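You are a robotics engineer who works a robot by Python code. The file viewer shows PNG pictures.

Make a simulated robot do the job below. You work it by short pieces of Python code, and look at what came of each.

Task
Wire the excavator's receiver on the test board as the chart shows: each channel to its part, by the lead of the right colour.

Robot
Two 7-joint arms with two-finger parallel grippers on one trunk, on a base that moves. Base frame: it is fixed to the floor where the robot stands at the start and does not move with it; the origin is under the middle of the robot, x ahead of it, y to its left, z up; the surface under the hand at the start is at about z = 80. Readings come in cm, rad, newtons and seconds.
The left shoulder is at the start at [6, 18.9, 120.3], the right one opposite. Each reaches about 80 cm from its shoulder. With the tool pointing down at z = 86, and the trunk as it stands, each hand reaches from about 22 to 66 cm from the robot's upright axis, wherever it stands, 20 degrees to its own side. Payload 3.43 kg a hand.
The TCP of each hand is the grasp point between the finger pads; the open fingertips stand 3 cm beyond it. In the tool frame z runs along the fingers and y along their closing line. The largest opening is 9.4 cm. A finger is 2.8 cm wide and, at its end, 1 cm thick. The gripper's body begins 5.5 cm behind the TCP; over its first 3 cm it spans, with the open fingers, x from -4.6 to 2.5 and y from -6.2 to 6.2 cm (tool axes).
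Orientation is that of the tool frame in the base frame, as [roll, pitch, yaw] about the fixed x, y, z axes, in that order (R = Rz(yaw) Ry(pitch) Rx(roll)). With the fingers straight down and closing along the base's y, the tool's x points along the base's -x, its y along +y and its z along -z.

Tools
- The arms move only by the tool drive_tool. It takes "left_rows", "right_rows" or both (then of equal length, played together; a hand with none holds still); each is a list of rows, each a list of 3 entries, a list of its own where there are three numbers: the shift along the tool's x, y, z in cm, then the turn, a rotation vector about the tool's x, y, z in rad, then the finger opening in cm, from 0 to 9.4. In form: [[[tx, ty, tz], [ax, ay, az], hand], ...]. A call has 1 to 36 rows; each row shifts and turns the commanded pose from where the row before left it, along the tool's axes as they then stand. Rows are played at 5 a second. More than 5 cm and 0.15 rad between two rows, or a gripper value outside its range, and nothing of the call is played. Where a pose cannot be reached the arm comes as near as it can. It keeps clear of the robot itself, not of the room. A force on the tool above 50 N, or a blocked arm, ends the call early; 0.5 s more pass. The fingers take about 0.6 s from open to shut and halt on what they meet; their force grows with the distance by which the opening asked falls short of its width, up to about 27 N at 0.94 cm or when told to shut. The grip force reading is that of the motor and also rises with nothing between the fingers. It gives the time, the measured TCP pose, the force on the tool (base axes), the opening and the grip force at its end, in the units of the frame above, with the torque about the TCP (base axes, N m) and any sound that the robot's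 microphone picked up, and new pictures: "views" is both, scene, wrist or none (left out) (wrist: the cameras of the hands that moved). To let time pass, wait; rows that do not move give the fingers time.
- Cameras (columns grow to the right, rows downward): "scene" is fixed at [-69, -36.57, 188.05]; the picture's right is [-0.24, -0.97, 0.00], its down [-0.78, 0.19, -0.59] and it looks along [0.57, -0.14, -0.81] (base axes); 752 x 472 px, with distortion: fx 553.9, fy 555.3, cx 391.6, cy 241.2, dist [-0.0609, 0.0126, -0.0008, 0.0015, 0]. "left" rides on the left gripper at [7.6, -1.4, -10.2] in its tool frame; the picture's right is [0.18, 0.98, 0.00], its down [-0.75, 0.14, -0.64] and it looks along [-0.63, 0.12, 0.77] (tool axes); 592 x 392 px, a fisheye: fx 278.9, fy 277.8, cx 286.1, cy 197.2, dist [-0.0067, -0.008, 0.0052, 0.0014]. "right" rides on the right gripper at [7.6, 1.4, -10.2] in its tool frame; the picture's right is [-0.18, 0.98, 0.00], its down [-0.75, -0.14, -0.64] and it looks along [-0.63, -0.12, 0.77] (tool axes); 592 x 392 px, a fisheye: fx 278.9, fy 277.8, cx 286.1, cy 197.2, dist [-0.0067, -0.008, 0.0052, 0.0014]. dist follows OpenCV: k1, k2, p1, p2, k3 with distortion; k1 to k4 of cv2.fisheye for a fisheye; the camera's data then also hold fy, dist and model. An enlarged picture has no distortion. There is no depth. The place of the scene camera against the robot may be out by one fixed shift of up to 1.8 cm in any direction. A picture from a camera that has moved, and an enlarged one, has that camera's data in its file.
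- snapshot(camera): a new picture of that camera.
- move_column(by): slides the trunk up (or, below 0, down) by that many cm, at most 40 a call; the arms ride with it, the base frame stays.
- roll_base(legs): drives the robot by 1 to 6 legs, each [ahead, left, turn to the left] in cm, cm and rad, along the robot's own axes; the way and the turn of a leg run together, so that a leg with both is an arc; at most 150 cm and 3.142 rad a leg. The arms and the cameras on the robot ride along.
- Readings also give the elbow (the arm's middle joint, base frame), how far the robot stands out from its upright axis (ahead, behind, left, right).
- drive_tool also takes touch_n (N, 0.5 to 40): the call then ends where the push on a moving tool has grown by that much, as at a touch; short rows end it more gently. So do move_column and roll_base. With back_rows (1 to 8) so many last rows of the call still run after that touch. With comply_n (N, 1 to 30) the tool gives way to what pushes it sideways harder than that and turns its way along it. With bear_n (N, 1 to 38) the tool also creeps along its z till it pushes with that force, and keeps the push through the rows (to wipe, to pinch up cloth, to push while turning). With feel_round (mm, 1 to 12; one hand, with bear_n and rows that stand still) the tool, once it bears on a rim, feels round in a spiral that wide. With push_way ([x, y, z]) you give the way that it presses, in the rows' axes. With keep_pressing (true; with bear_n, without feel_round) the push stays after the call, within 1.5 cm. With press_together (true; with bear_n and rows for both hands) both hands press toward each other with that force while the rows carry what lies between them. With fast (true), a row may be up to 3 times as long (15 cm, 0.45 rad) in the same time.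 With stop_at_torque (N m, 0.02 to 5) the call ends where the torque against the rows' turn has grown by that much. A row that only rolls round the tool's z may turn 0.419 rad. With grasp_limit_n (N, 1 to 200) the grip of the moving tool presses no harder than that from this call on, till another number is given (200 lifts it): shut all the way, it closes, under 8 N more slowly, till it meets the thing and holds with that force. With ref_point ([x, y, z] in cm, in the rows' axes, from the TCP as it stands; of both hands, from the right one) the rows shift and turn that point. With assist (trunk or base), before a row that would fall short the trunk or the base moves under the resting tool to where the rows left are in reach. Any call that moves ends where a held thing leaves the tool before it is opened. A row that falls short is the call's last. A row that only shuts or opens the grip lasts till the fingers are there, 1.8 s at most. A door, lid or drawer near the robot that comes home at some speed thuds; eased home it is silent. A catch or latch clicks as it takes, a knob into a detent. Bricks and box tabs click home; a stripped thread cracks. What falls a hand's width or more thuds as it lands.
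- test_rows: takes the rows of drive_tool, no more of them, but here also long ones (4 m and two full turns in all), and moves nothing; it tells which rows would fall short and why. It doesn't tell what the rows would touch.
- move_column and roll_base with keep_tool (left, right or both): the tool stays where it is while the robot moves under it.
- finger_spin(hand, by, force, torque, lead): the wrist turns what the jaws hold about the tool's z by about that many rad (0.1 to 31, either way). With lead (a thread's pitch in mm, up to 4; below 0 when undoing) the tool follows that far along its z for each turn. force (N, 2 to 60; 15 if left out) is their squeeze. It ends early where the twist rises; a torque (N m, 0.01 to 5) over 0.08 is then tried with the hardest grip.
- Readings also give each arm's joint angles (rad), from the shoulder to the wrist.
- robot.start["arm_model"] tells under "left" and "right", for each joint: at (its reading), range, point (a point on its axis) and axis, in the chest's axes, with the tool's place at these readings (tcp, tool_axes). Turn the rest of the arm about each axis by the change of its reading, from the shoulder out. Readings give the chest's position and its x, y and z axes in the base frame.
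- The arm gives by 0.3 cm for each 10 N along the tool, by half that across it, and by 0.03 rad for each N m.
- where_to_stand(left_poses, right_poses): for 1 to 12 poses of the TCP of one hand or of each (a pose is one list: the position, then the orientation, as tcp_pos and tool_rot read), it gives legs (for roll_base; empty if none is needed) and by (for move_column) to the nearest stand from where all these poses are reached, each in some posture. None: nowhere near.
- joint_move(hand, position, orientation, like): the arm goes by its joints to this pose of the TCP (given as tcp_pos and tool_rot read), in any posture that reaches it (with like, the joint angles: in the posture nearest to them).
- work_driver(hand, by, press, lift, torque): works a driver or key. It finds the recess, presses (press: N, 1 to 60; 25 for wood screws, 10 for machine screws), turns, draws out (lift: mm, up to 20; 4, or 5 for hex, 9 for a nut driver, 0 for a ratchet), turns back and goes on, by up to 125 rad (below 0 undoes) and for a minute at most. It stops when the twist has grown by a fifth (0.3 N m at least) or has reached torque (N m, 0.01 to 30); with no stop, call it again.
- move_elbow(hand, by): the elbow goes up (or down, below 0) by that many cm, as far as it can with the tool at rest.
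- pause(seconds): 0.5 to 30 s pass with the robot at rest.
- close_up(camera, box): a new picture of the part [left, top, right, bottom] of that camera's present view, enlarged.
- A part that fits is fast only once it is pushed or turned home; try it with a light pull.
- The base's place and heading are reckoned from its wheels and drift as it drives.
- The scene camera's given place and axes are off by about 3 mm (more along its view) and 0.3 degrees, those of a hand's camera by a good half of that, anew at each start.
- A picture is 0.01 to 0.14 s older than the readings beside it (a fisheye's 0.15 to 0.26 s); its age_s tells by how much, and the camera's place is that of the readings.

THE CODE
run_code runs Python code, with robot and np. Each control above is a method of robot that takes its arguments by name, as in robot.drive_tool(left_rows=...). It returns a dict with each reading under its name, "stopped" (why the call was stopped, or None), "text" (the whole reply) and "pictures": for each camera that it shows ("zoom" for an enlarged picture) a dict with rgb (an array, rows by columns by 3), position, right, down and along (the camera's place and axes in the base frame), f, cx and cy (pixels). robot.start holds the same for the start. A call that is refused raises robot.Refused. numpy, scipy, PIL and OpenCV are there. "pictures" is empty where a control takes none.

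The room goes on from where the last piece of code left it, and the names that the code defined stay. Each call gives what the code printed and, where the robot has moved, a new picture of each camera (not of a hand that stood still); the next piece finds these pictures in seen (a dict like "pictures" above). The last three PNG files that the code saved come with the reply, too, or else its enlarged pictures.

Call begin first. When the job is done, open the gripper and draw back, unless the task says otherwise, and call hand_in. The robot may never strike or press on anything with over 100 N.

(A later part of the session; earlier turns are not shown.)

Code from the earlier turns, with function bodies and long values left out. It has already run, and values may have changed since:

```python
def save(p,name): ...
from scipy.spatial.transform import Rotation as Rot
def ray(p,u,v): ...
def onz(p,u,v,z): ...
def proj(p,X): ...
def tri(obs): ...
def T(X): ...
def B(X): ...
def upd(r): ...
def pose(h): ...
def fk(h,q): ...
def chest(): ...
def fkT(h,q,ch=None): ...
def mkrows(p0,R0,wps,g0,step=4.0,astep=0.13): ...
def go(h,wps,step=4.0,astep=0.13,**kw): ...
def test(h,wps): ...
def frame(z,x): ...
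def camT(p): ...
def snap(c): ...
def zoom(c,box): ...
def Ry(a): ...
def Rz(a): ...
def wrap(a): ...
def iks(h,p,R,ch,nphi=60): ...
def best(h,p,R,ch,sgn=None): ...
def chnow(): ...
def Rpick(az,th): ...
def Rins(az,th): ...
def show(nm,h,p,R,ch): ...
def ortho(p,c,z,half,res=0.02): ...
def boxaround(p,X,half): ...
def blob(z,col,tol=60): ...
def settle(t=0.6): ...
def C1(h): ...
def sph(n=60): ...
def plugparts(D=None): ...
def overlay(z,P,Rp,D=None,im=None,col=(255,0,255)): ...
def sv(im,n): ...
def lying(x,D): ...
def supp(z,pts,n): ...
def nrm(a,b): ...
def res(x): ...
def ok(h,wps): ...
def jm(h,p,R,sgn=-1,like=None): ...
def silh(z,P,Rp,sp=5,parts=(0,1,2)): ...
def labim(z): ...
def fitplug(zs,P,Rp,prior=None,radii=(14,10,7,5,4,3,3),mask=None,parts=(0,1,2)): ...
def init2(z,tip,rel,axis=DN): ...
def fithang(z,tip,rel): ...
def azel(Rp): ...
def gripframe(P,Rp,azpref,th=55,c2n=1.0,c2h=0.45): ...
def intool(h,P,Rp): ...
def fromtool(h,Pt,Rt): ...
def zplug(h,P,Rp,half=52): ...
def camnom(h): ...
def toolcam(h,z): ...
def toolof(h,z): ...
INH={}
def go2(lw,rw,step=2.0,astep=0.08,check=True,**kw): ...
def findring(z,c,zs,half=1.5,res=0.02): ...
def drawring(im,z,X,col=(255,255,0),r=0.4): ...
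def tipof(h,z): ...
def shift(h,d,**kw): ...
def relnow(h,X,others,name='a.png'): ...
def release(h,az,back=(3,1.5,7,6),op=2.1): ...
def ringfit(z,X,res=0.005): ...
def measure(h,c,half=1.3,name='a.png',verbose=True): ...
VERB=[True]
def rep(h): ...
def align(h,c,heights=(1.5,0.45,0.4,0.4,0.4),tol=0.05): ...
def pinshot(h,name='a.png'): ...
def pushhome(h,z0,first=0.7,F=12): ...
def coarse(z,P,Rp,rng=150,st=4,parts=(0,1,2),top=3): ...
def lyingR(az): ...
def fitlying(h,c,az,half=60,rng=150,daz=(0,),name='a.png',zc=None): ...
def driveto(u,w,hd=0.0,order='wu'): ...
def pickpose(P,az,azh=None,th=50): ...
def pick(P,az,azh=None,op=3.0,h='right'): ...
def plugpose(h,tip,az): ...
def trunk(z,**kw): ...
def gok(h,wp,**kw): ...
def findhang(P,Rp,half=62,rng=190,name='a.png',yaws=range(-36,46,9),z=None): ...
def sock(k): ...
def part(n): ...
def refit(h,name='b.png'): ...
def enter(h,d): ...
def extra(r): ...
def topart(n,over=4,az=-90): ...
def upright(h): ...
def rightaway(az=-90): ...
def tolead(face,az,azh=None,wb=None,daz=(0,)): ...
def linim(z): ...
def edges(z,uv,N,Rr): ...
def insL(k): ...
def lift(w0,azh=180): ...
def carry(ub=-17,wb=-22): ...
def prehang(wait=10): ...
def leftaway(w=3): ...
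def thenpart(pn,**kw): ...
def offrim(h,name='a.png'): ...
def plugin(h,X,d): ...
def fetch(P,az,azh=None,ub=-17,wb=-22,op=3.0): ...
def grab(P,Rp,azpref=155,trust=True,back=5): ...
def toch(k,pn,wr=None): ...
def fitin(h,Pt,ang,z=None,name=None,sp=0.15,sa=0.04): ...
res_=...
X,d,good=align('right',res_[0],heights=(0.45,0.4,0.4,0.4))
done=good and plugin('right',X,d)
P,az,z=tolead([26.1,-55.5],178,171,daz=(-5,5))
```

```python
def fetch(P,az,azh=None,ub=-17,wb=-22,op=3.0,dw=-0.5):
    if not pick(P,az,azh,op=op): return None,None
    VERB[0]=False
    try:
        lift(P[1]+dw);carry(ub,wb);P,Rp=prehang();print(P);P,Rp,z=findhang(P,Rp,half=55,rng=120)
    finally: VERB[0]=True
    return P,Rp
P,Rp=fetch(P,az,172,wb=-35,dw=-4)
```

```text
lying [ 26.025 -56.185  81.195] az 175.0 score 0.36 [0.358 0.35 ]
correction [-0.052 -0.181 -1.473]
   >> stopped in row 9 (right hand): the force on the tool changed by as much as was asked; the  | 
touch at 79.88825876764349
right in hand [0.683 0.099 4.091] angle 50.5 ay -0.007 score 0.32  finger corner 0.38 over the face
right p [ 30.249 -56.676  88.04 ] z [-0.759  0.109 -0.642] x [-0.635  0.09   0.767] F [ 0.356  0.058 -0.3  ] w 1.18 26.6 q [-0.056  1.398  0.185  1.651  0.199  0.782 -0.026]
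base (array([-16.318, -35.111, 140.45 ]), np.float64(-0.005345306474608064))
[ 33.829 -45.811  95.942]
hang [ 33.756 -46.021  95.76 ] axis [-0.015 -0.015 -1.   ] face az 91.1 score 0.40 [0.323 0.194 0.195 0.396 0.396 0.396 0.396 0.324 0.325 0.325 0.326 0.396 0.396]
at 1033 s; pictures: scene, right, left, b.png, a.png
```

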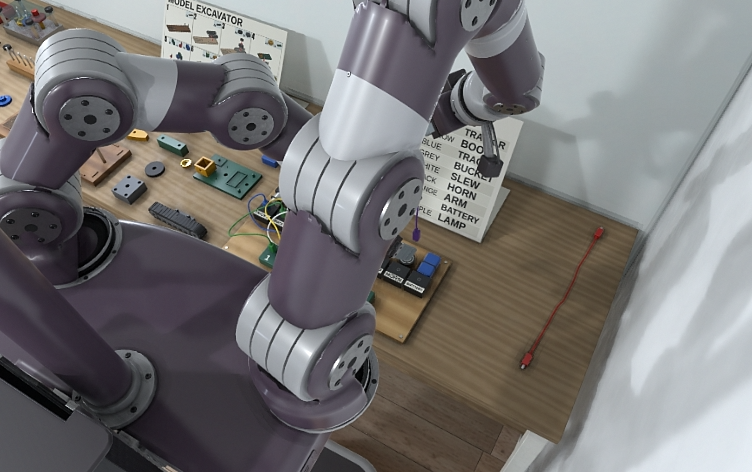

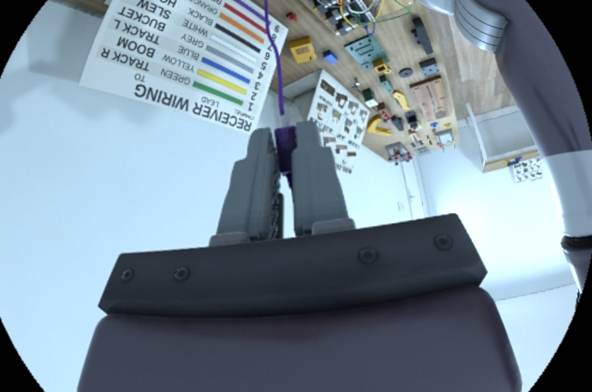

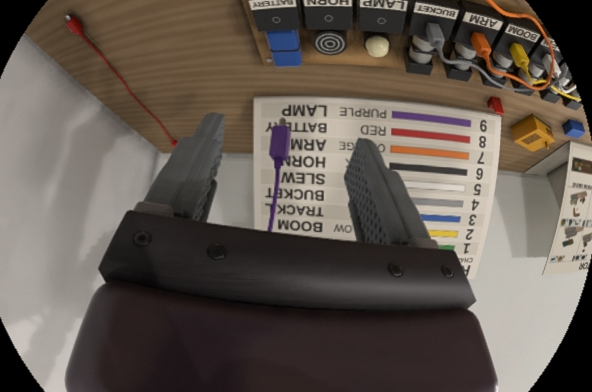

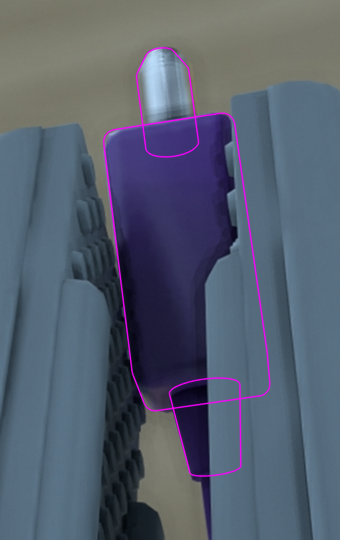

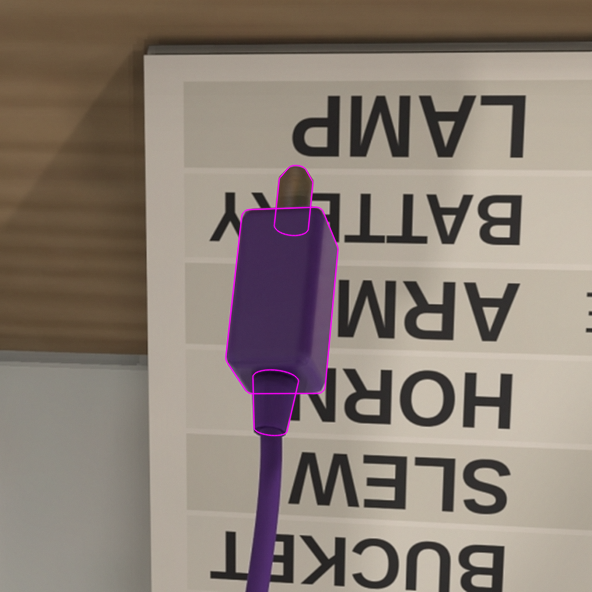

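```python
def refit(h,name='b.png'):
    Pt,Rt=INH[h]
    if h=='right' and TABLEPICK[0]:
        c=camnom(h)[0];t=np.radians(50);n=np.array([np.sin(t),0,-np.cos(t)]);k=(1.09+(np.array([-1.4,0,3])-c)@n)/((Pt-c)@n)
        fitin(h,c+(Pt-c)*k,50,name=name,sp=0.06,sa=0.025)
    else: fitin(h,Pt,55,name=name,sp=0.1,sa=0.03)
TABLEPICK=[True]
if grab(P,Rp): 
    res_=toch(9,'LAMP',wr=-38);print(res_)
```

```text
between fingers axis [-0.013 -0.015 -1.   ] face az 93.7 score 0.37 correction [-0.027 -0.103  0.094]
left p [ 32.447 -46.012  99.31 ] z [ 0.562 -0.003 -0.827] x [-0.827 -0.026 -0.562] F [-0.21   0.078  0.2  ] w 1.18 27.3 q [-0.761  1.208  0.494  1.084  1.326 -0.41  -0.609]
left in hand [0.792 0.095 3.825] angle 55.1 ay -0.005 score 0.37  finger corner 0.33 over the face
  socket [ 23.38  -38.511  83.233] s 0.50 k 1.006 e 0.003 axis [ 0. -0. -1.] d [ 3.154  0.053 -3.209] 
left in hand [0.758 0.094 3.884] angle 55.0 ay -0.008 score 0.37  finger corner 0.35 over the face
  socket [ 23.475 -38.55   83.22 ] s 0.49 k 1.001 e 0.003 axis [-0.001 -0.006 -1.   ] d [ 0.237  0.123 -1.447] 
  socket [ 23.508 -38.559  83.164] s 0.47 k 1.006 e 0.003 axis [-0.002 -0.005 -1.   ] d [ 0.046  0.01  -0.582] 
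(array([ 23.508, -38.559,  83.164]), array([ 0.046,  0.01 , -0.582]), np.True_)
at 1052 s; pictures: scene, right, left, c.png, a.png
```

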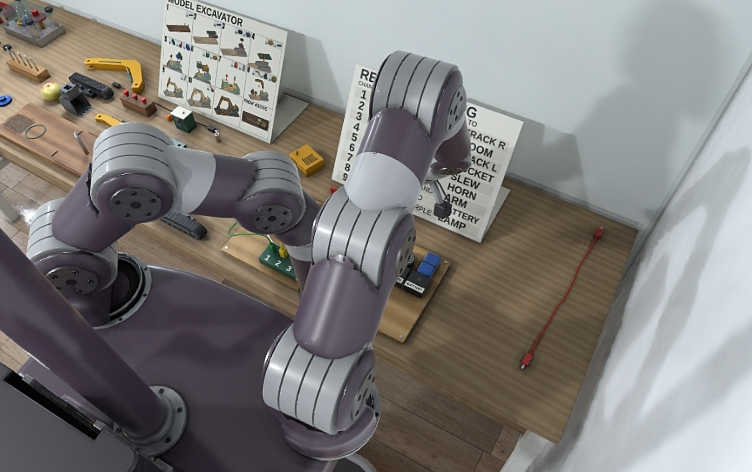

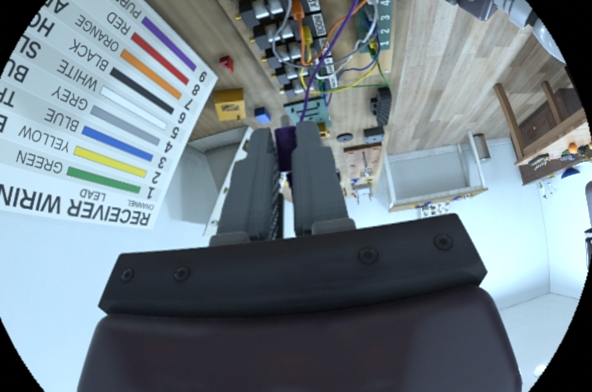

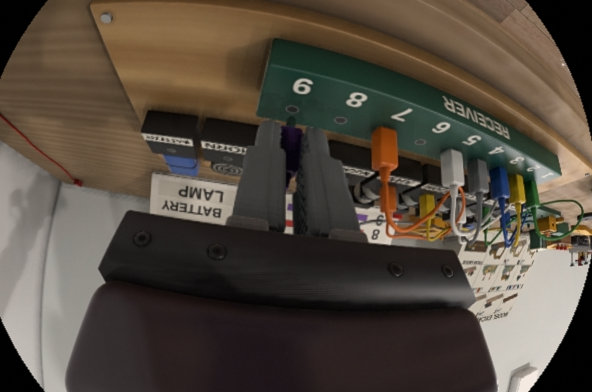

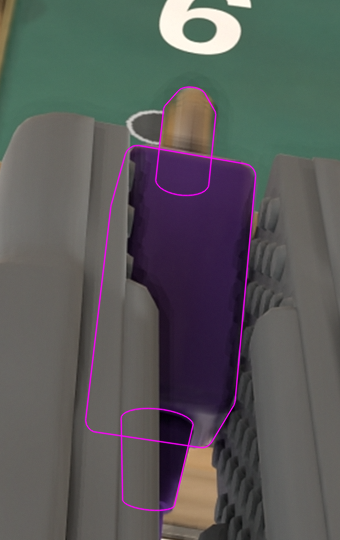

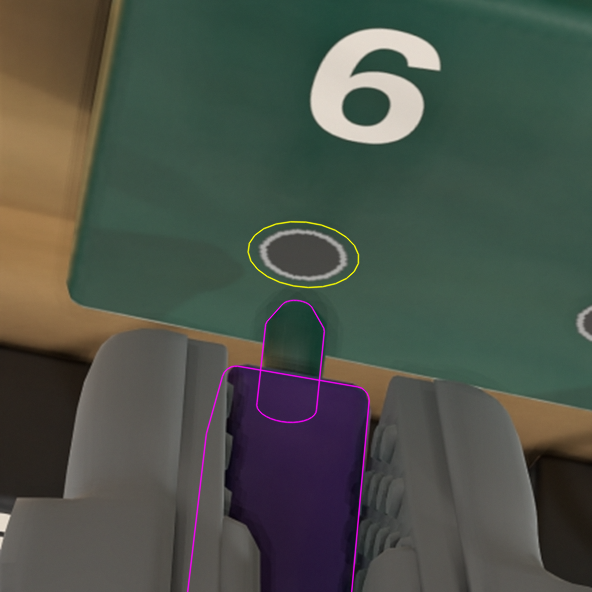

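```python
def thenpart(pn,**kw):
    leftaway(chnow()[0][1]+27);VERB[0]=False;topart(pn,**kw);upright('right')
    return align('right',part(pn)+[0.1,-0.7,0.15])
X,d,good=res_
if plugin('left',X,d): res_=thenpart('LAMP');print(res_[2])
```

```text
>> stopped in row 9 (left hand): the force on the tool changed by as much as was asked; the c | 
depth -0.03 [-0.971 -1.452 -0.5  ]
  ring at [0.136 0.039] s 0.28 side 0.02, as depth 0.09
   >> stopped in row 6 (left hand): the force on the tool changed by as much as was asked; the c | 
depth 0.16 [-2.618 -2.031 -3.5  ]
  ring at [0.497 0.077] s 0.26 side 0.02, as depth 0.31
   >>  | heard: snap
  depth 0.88 F [-6.961 -2.799  6.1  ]
  depth 0.96 F [-4.757 -0.471  9.   ]
  depth 0.96 F [-4.348 -0.909 11.4  ]
  depth 0.98 F [-4.479 -0.622 15.1  ]
right in hand [0.775 0.156 3.888] angle 50.1 ay 0.004 score 0.32  finger corner 0.28 over the face
  socket [ 33.152 -37.875  83.397] s 0.45 k 1.005 e 0.003 axis [ 0.     0.006 -1.   ] d [ 0.542  0.01  -3.489] 
  socket [ 33.146 -37.819  83.467] s 0.46 k 0.992 e 0.004 axis [ 0.     0.006 -1.   ] d [-0.08  -0.13  -1.479] 
  socket [ 33.158 -37.927  83.483] s 0.43 k 0.998 e 0.004 axis [-0.002  0.006 -1.   ] d [ 0.014  0.031 -0.426] 
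True
at 1083 s; pictures: scene, right, left, b.png, c.png, a.png
```

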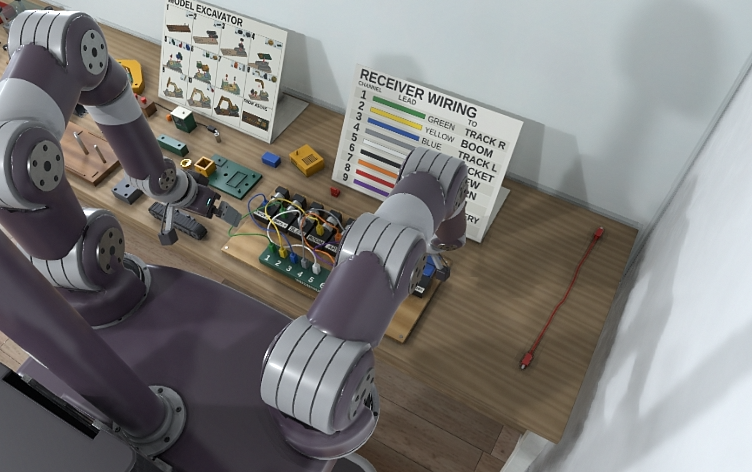

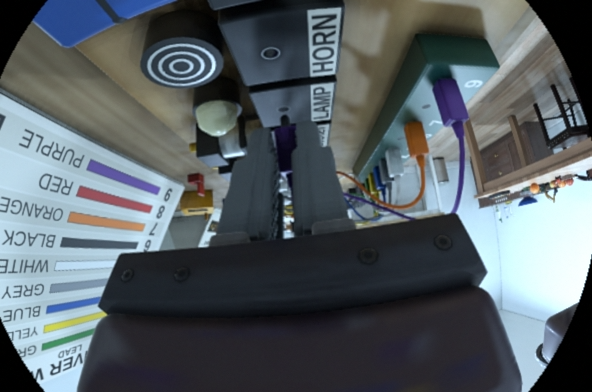

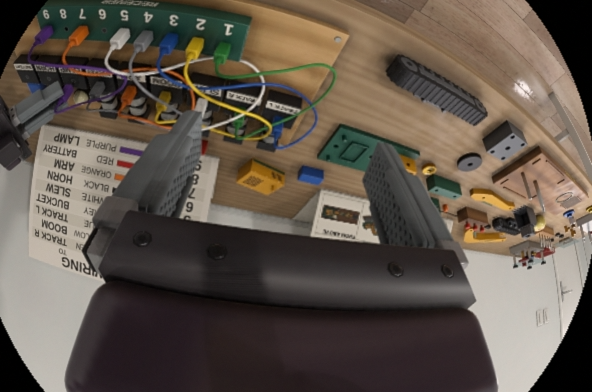

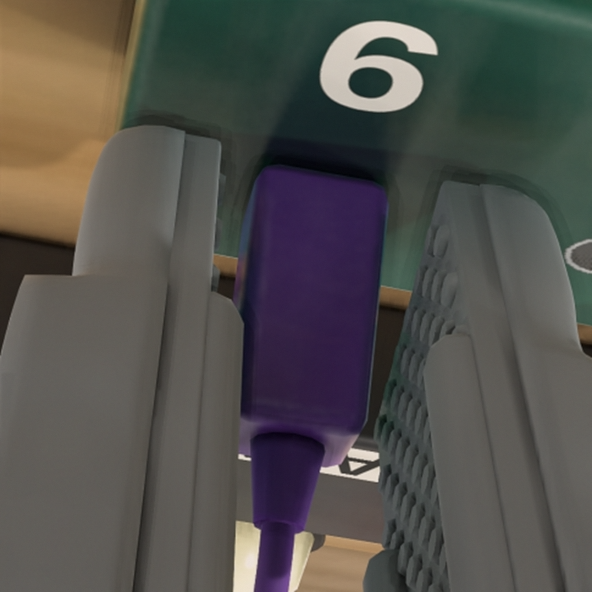

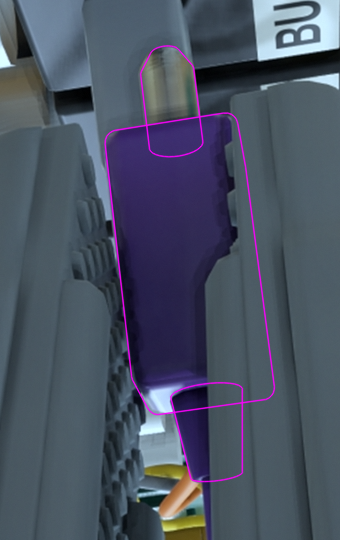

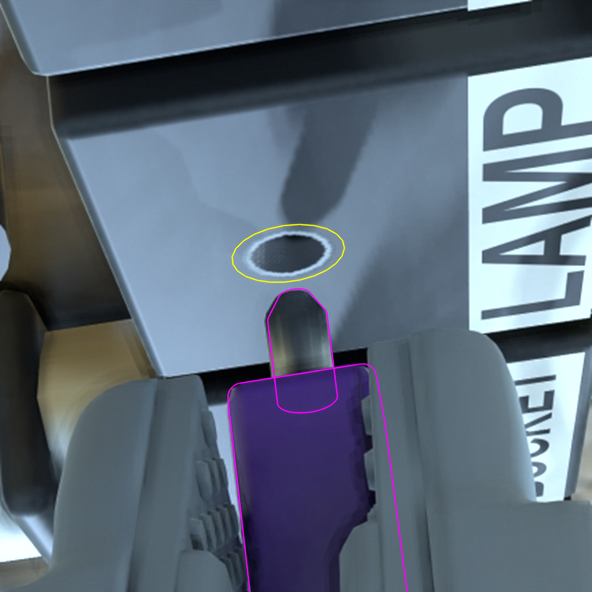

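```python
X,d,good=res_
done=plugin('right',X,d);print(done)
if done:
    rightaway()
    c,hd=chnow();gok('left',[([c[0]+34,c[1]+27,110],Rins(185,70),None)])
    driveto(-17,58);driveto(4,58)
    VERB[0]=True;rep('right');rep('left')
```

```text
>> stopped in row 6 (right hand): the force on the tool changed by as much as was asked; the  | 
depth -0.08 [ 0.268 -0.434  0.1  ]
  ring at [ 0.003 -0.022] s 0.36 side 0.00, as depth -0.01
   >> stopped in row 7 (right hand): the force on the tool changed by as much as was asked; the  | 
depth 0.32 [-0.477  0.512 -1.   ]
  ring at [0.083 0.758] s 0.23 side 0.02, as depth 0.37
   >>  | heard: snap
  depth 0.73 F [-0.444 -0.551  5.5  ]
  depth 0.94 F [-1.267  0.186  7.3  ]
  depth 0.96 F [-1.473 -1.647 12.9  ]
True
left p [ 17.835  -7.967 109.94 ] z [ 0.339  0.03  -0.94 ] x [-0.937 -0.081 -0.34 ] F [ 0.555 -0.302  0.7  ] w 9.38 0.0 q [ 0.346  0.009  0.679  2.225 -0.653 -0.14   0.407]
base (array([-16.613,  57.332, 128.98 ]), np.float64(-0.030027195151980497))
base (array([  3.985,  57.999, 129.04 ]), np.float64(-0.00286944275174927))
right p [ 46.963  41.046 108.02 ] z [-0.138 -0.004 -0.99 ] x [-0.99  -0.004  0.138] F [ 0.361  0.2   -1.4  ] w 4.49 0.2 q [-0.056  0.764 -0.065  1.934  0.007  0.644  0.044]
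left p [ 37.965  85.05  110.13 ] z [ 0.34   0.031 -0.94 ] x [-0.936 -0.083 -0.341] F [-0.331  0.648  0.2  ] w 9.38 0.1 q [ 0.347  0.007  0.682  2.225 -0.653 -0.14   0.407]
at 1114 s; pictures: scene, right, left, a.png, c.png, b.png
```

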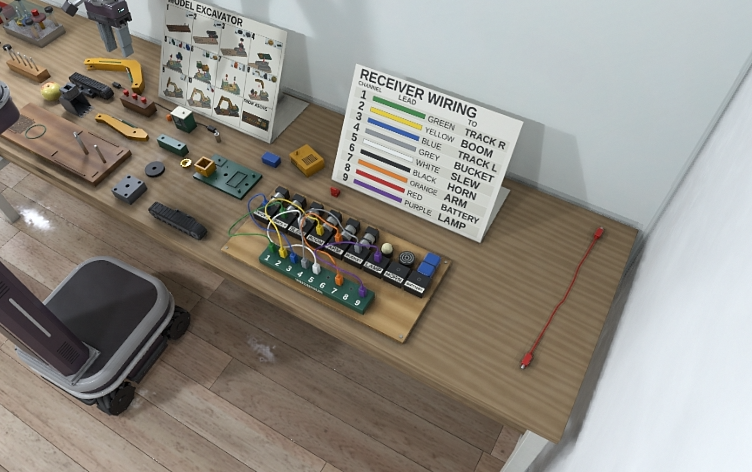

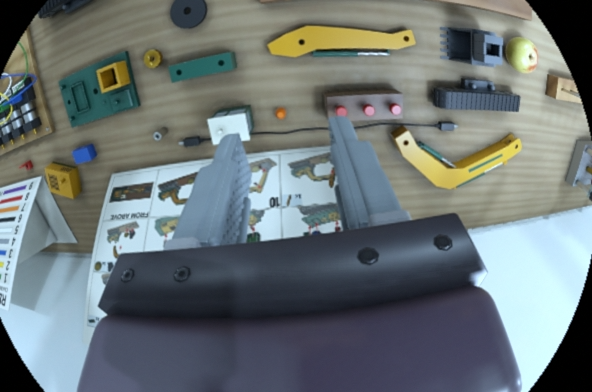

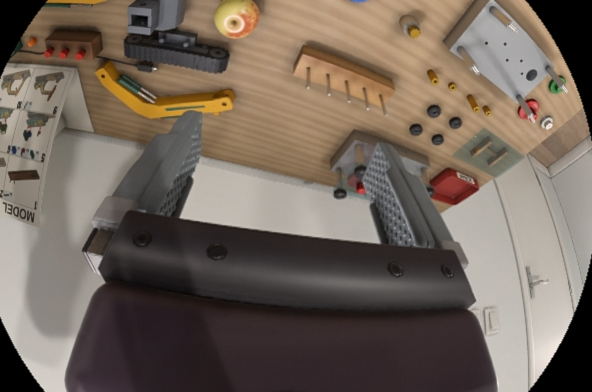

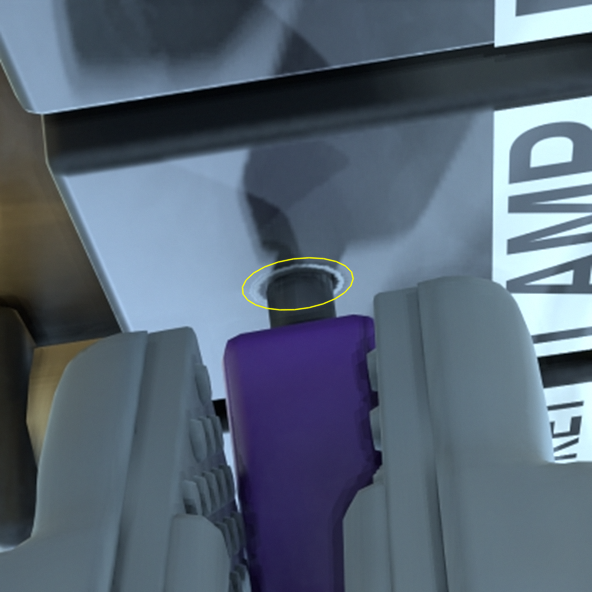

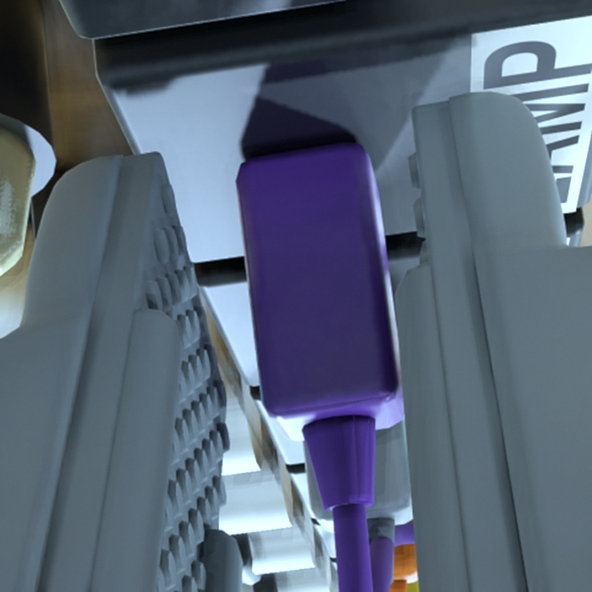

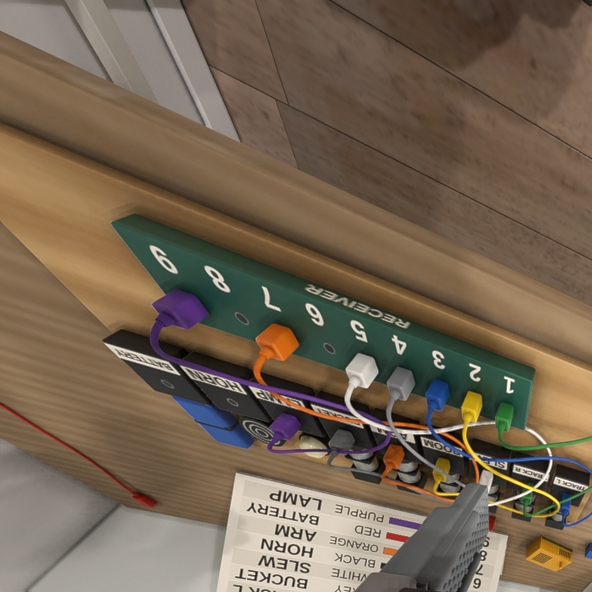

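```python
VB=[]
for w in(32,46,62):
    gok('right',[([50,w,102],Rins(180,95),9.4)]);settle()
    p=snap('right');z=zoom('right',boxaround(p,[51,w+1,80.5],130));VB.append((p,z))
    im,us,ws=ortho(z,[50,w+1],80.5,(11,14),0.04);print(us[0],ws[0]);sv(im,'k%d.png'%w)
```

```text
right p [ 50.042  32.144 101.98 ] z [-0.085  0.004 -0.996] x [-0.996  0.     0.085] F [-0.692  0.449 -0.4  ] w 9.41 0.1 q [ 0.161  0.942 -0.028  1.777 -0.024  0.534 -0.141]
61.0 47.0
right p [ 49.767  45.752 102.2  ] z [-0.089 -0.    -0.996] x [-0.996  0.003  0.089] F [ 0.2   -0.361  0.2  ] w 9.41 0.0 q [-0.161  0.918 -0.002  1.775  0.026  0.538  0.136]
61.0 61.0
right p [ 50.244  62.263 101.99 ] z [-0.091  0.001 -0.996] x [-0.996  0.001  0.091] F [-1.058  0.108  0.2  ] w 9.41 0.0 q [-0.504  1.068 -0.052  1.492  0.065  0.712  0.452]
61.0 77.0
at 1120 s; pictures: scene, right, k32.png, k46.png, k62.png
```

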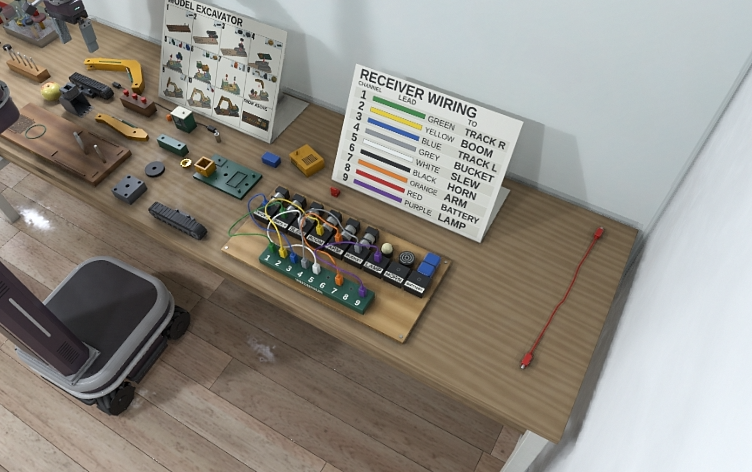

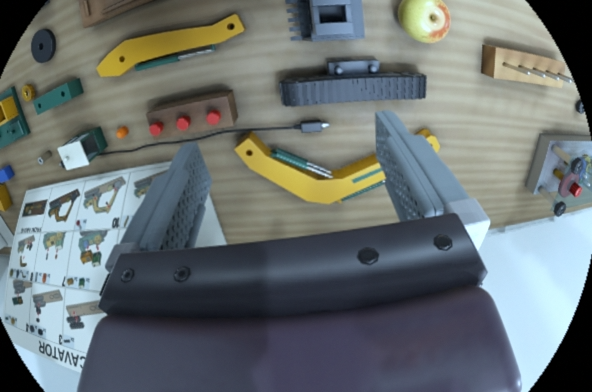

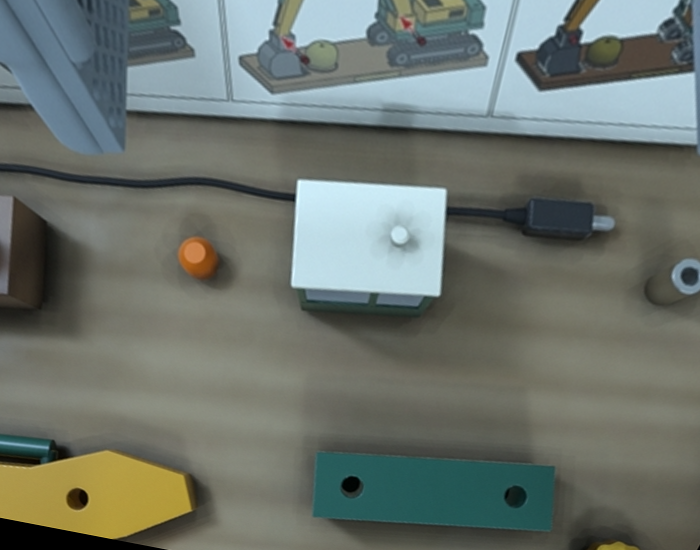

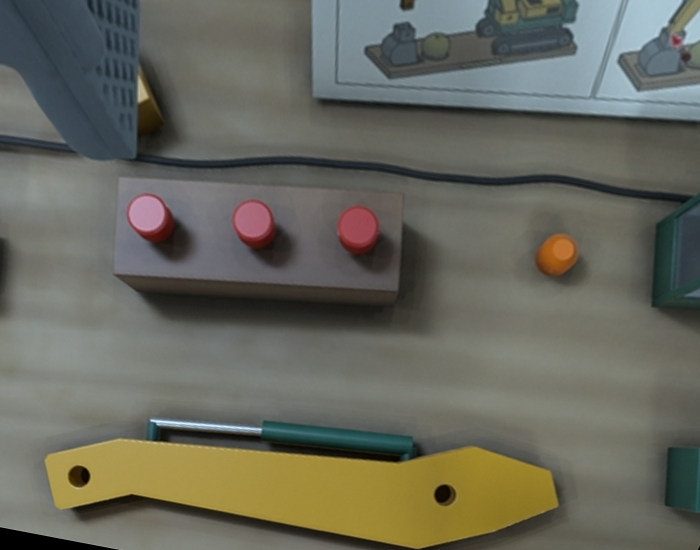

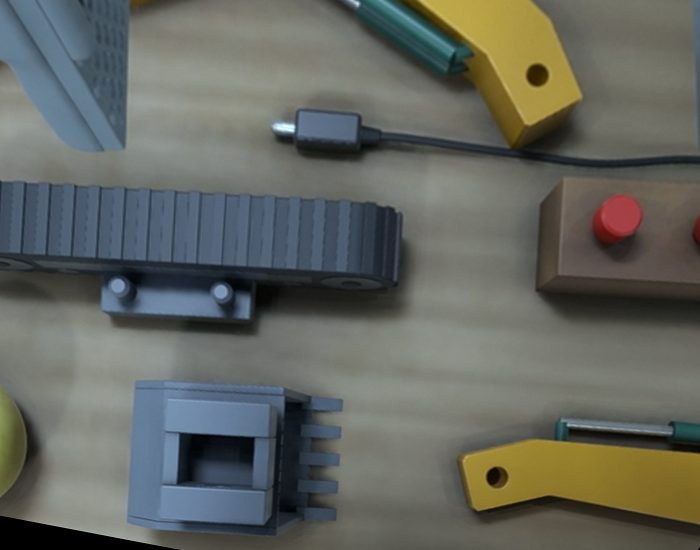

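```python
gok('right',[([48,36,106],Rins(180,95),4.0)])
driveto(8,62)
Rv=Rpick(268,0)
gok('right',[([50,32,104],Rpick(225,0),4.0),([52.3,24.7,95],Rv,4.0)],touch_n=4);settle()
P,az,z=fitlying('right',[52.2,23.4],267,half=50,rng=130,daz=(-4,4))
p=snap('right');save(zoom('right',boxaround(p,P,100)),'b.png')
```

```text
right p [ 48.005  35.809 105.96 ] z [-0.084 -0.001 -0.996] x [-0.996 -0.002  0.084] F [ 0.02   0.565 -0.2  ] w 3.99 0.1 q [ 0.08   0.74   0.073  1.862 -0.009  0.55  -0.075]
base (array([  8.195,  62.062, 128.92 ]), np.float64(-0.0038589068156532963))
right p [52.254 24.595 94.92 ] z [-0.004 -0.003 -1.   ] x [-0.04  -0.999  0.003] F [-0.57  -0.122  0.2  ] w 3.99 0.1 q [ 0.442  1.052  0.134  1.593 -0.01   0.361 -1.97 ]
lying [52.163 23.042 80.638] az 265.3 score 0.35 [0.343 0.329 0.283 0.348]
at 1133 s; pictures: scene, right, left, a.png, b.png
```

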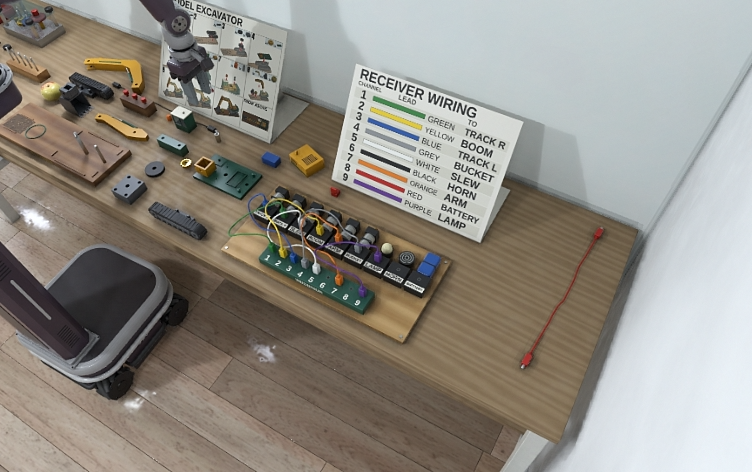

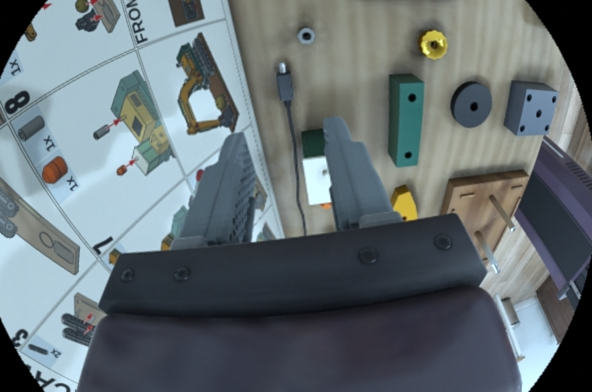

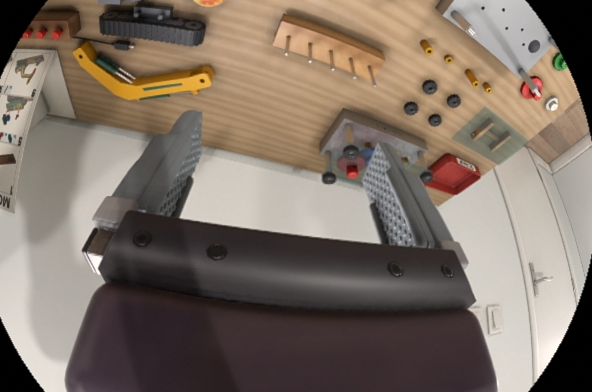

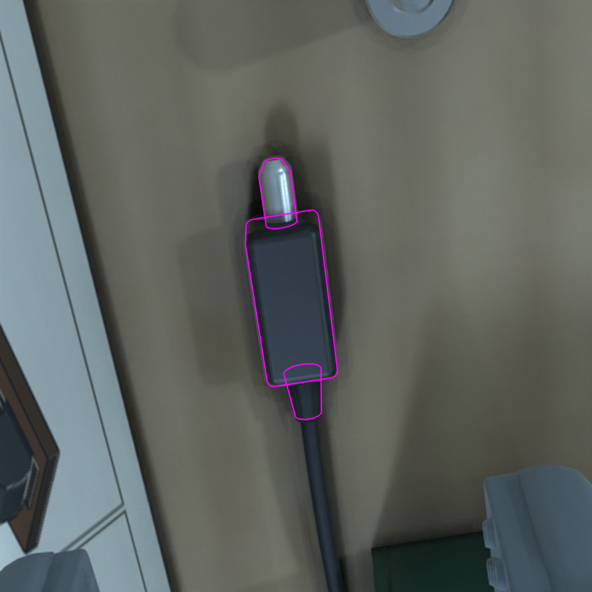

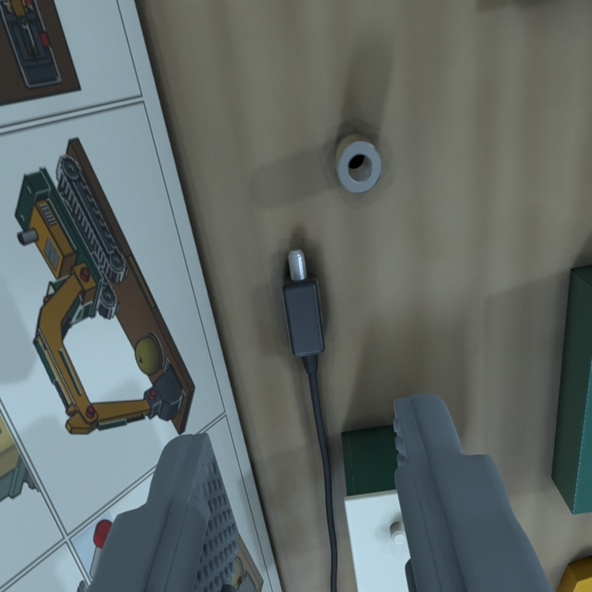

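```python
Rv=Rpick(az,0);cc=P-lyingR(az)[:,2]*1.35
tgt=np.array([cc[0],cc[1],0])-Rv@np.array([0,0.14,0])
gok('right',[(tgt+[0,0,90],Rv,2.6),(tgt+[0,0,86],Rv,2.6)],step=1.0,touch_n=3);settle()
P2,az2,z=fitlying('right',P,az,half=50,rng=50,zc=80.9);pp,R=toolof('right',z);d=R.T@(P2-lyingR(az2)[:,2]*1.35-pp);print(d)
```

```text
right p [52.44  24.631 86.07 ] z [ 0.002  0.004 -1.   ] x [-0.08  -0.997 -0.004] F [ 0.522  0.76  -0.6  ] w 2.58 0.0 q [ 0.445  1.304  0.157  1.388  0.014  0.291 -1.955]
lying [52.409 23.39  80.096] az 265.9 score 0.29 [0.292 0.292]
[-0.217 -0.031  6.012]
at 1138 s; pictures: scene, right, a.png
```

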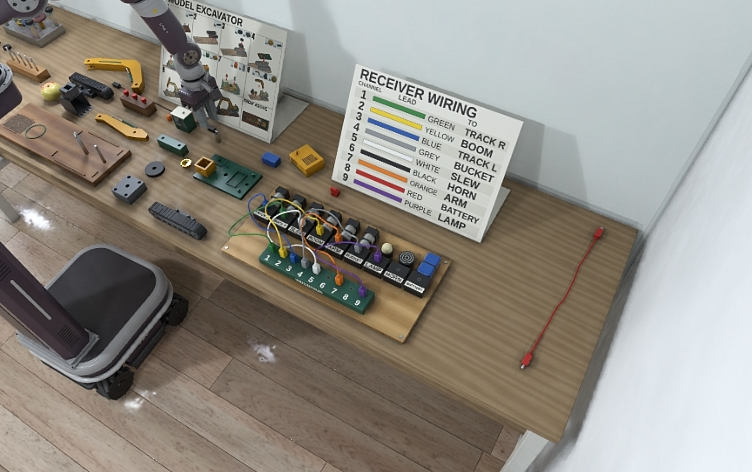

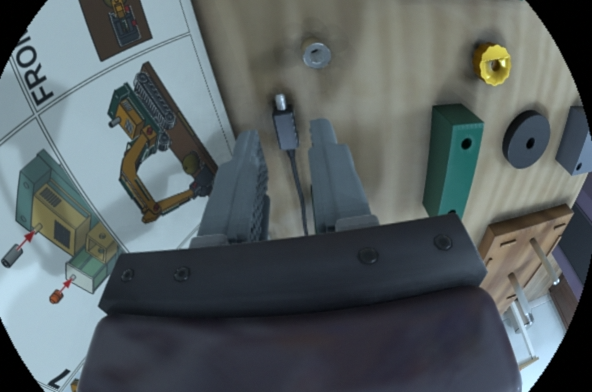

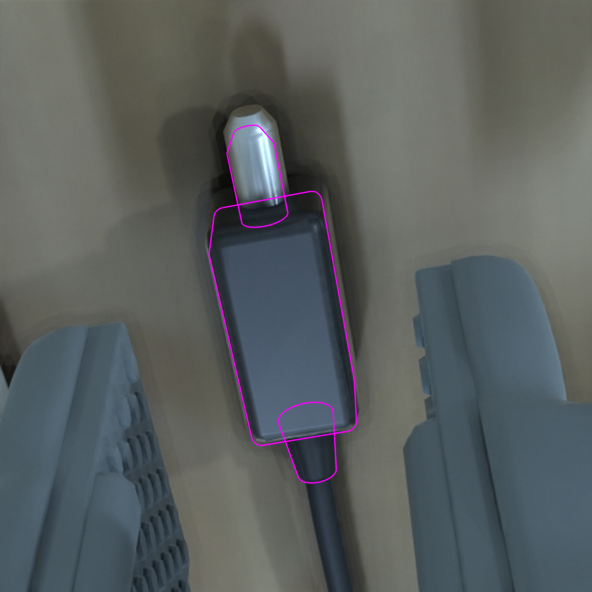

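```python
shift('right',[-0.03,-0.3,-2.0],step=0.5,touch_n=2.5)
r=shift('right',[0,0,-1.4],step=0.14,touch_n=2.5);settle(0.5);zt=pose('right')[0][2];print(zt)
assert zt<83.45
shift('right',[0,0,0.12]);go('right',[(None,None,1.9),(None,None,0.0)]);settle(0.5)
save(zoom('right',[230,110,350,230]),'a.png')
p0,R0=pose('right')
gok('right',[(p0+[0.4,0.3,2],None,None),(p0+[1.6,1.2,6.5],None,None),(p0+[2.6,6,12],None,None)],step=0.6,touch_n=3);settle(1)
save(zoom('scene',[70,40,260,170]),'b.png')
```

```text
right p [52.347 24.216 83.97 ] z [ 0.002  0.004 -1.   ] x [-0.08  -0.997 -0.004] F [ 0.039 -0.921  0.   ] w 2.58 0.1 q [ 0.454  1.372  0.15   1.323  0.016  0.297 -1.963]
   >> stopped in row 10 (right hand): the force on the tool changed by as much as was asked; the | 
right p [52.471 24.099 83.1  ] z [ 0.002  0.004 -1.   ] x [-0.08  -0.997 -0.004] F [ 1.252 -0.61   0.   ] w 2.58 0.0 q [ 0.452  1.403  0.148  1.293  0.014  0.295 -1.962]
83.1
right p [52.49 24.24 83.14] z [ 0.002  0.004 -1.   ] x [-0.08  -0.997 -0.004] F [ 1.267 -0.186  0.4  ] w 2.58 0.0 q [ 0.452  1.398  0.15   1.299  0.014  0.291 -1.963]
right p [52.311 24.196 83.14 ] z [-0.     0.004 -1.   ] x [-0.08  -0.997 -0.004] F [-0.346  0.224 -0.5  ] w 1.21 27.7 q [ 0.454  1.401  0.148  1.293  0.014  0.298 -1.962]
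right p [55.1   30.297 95.05 ] z [-0.001  0.004 -1.   ] x [-0.078 -0.997 -0.004] F [-1.043  0.532  0.1  ] w 1.21 27.2 q [ 0.298  1.04   0.164  1.56   0.01   0.379 -1.805]
at 1152 s; pictures: scene, right, a.png, b.png
```

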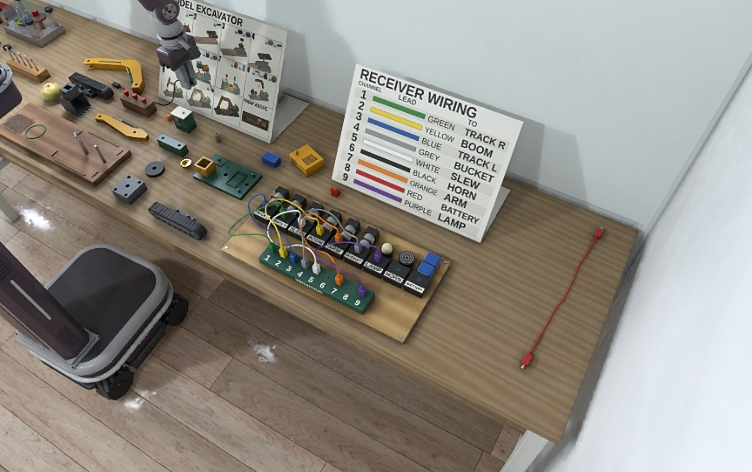

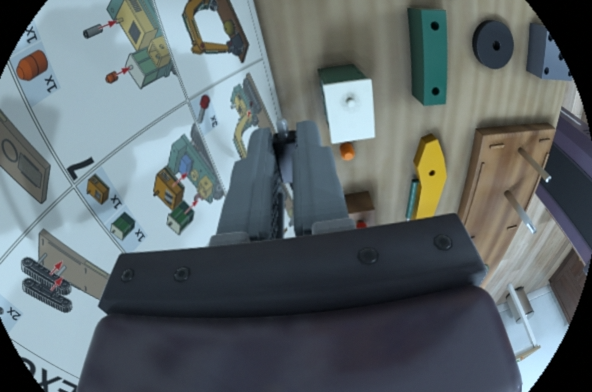

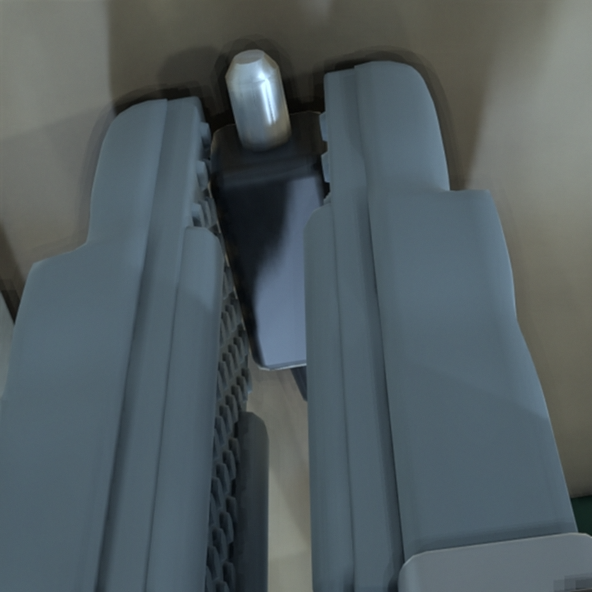

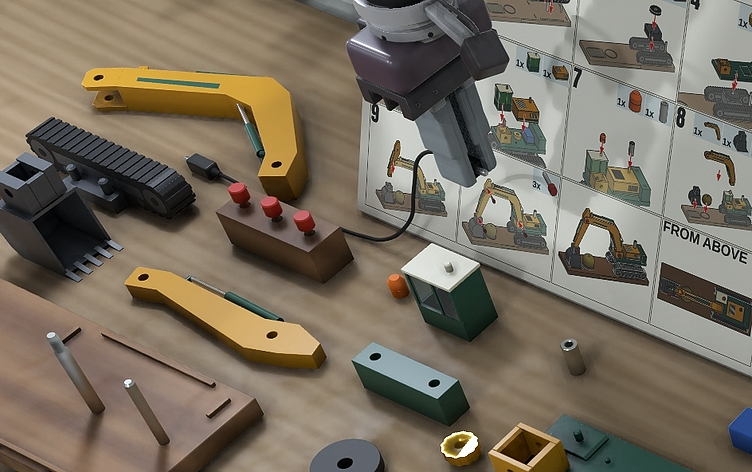

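```python
gok('right',[([54.8,p0[1]+11.5,p0[2]+20],None,None)],step=0.7,touch_n=3)
trunk(140.5,keep_tool='right')
Rt_=Rot.from_rotvec([0,-0.3,0]).as_matrix()@R0
wp=[([54.7,p0[1]+19.5,p0[2]+28],None,None),([55.0,p0[1]+27,p0[2]+34],Rt_,None)]
gok('right',wp,step=0.7,touch_n=3);settle(1)
save(zoom('scene',[50,10,240,140]),'b.png')
```

```text
right p [ 54.709  35.936 103.26 ] z [ 0.001  0.004 -1.   ] x [-0.078 -0.997 -0.004] F [-0.409  0.439  0.   ] w 1.21 27.0 q [ 0.173  0.796  0.155  1.73   0.009  0.459 -1.677]
right p [ 54.875  51.227 117.22 ] z [ 0.298  0.003 -0.955] x [-0.076 -0.997 -0.027] F [ 0.785  0.185 -0.6  ] w 1.21 27.1 q [-0.23   0.464  0.52   1.77  -0.623  0.112 -0.651]
at 1169 s; pictures: scene, right, left, b.png
```

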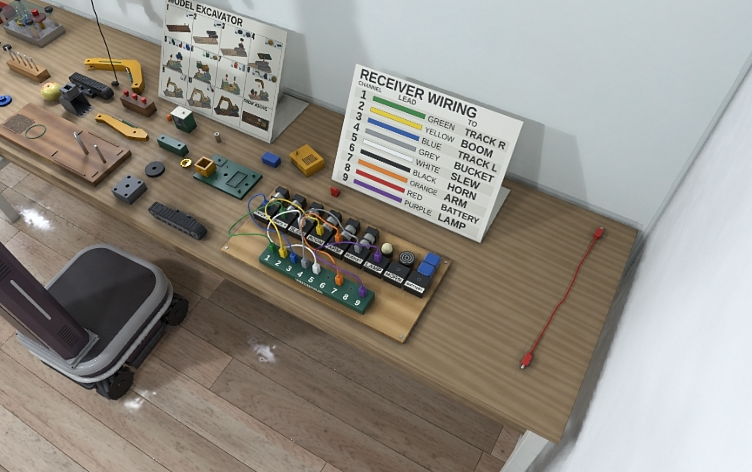

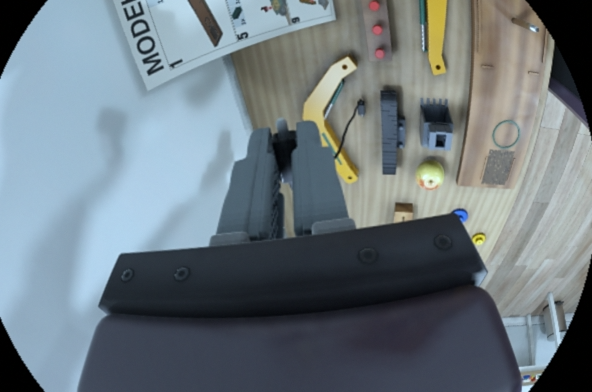

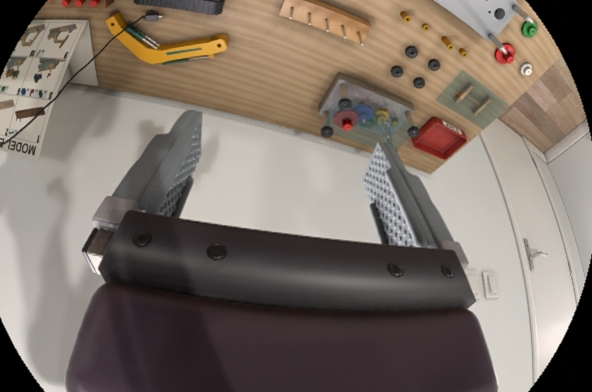

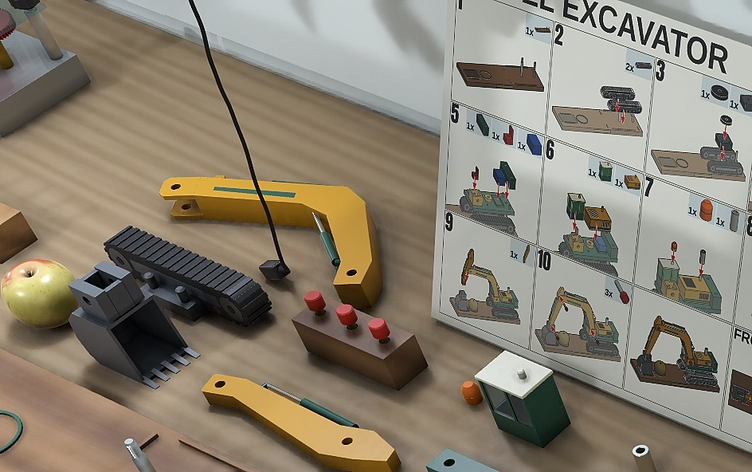

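```python
Rt2=Rot.from_rotvec([0,-0.45,0]).as_matrix()@R0
wp=[([55.2,56.5,120.5],None,None),([55.5,60.5,124.5],None,None),([55.5,60.5,134],Rt2,None)]
gok('right',wp,step=0.6,astep=0.04);settle(2)
save(zoom('scene',[50,10,240,140]),'b.png')
```

```text
right p [ 55.543  60.409 133.97 ] z [ 0.429  0.003 -0.903] x [-0.072 -0.997 -0.037] F [ 0.58   0.404 -0.5  ] w 1.21 27.3 q [-0.489  0.253  0.239  1.808 -0.443  0.48  -0.649]
at 1180 s; pictures: scene, right, b.png
```

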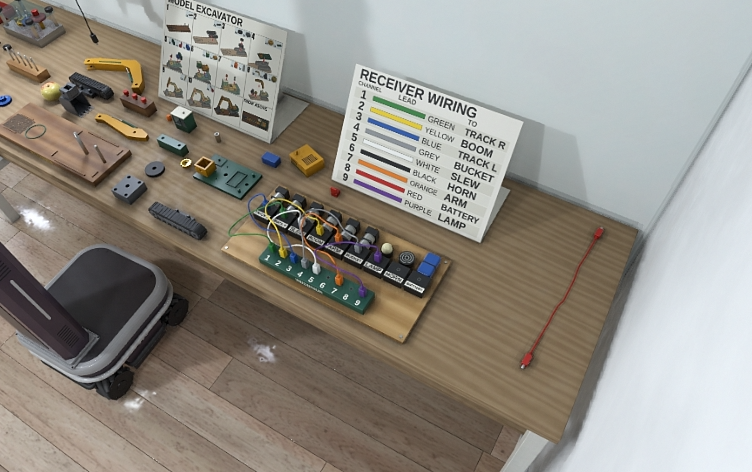

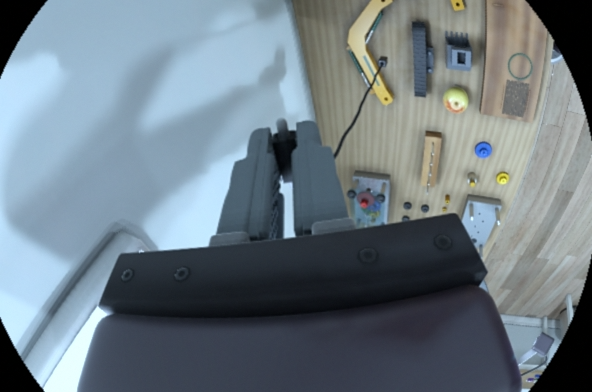

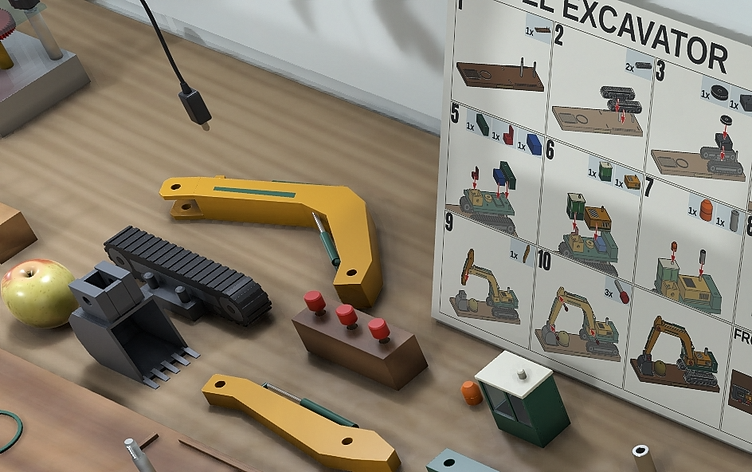

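```python
gok('right',[([52,50,138],Rins(180,62),None)],step=0.8,astep=0.05)
driveto(-12,62);driveto(-12,-46);settle(8)
rep('right')
```

```text
right p [ 52.024  50.003 138.07 ] z [ 0.477  0.004 -0.879] x [-0.879  0.    -0.477] F [-0.015 -0.424  0.2  ] w 1.21 27.0 q [-0.239 -0.084  0.335  2.007 -0.274  0.41   0.461]
base (array([-11.905,  62.092, 140.31 ]), np.float64(-0.009731539919055555))
base (array([-12.53 , -47.399, 140.14 ]), np.float64(-0.026280013574481956))
right p [ 30.975 -60.621 138.14 ] z [ 0.476 -0.008 -0.879] x [-0.879  0.019 -0.476] F [0.721 0.399 0.   ] w 1.21 26.9 q [-0.239 -0.086  0.335  2.009 -0.274  0.41   0.459]
at 1205 s; pictures: scene, right, left
```

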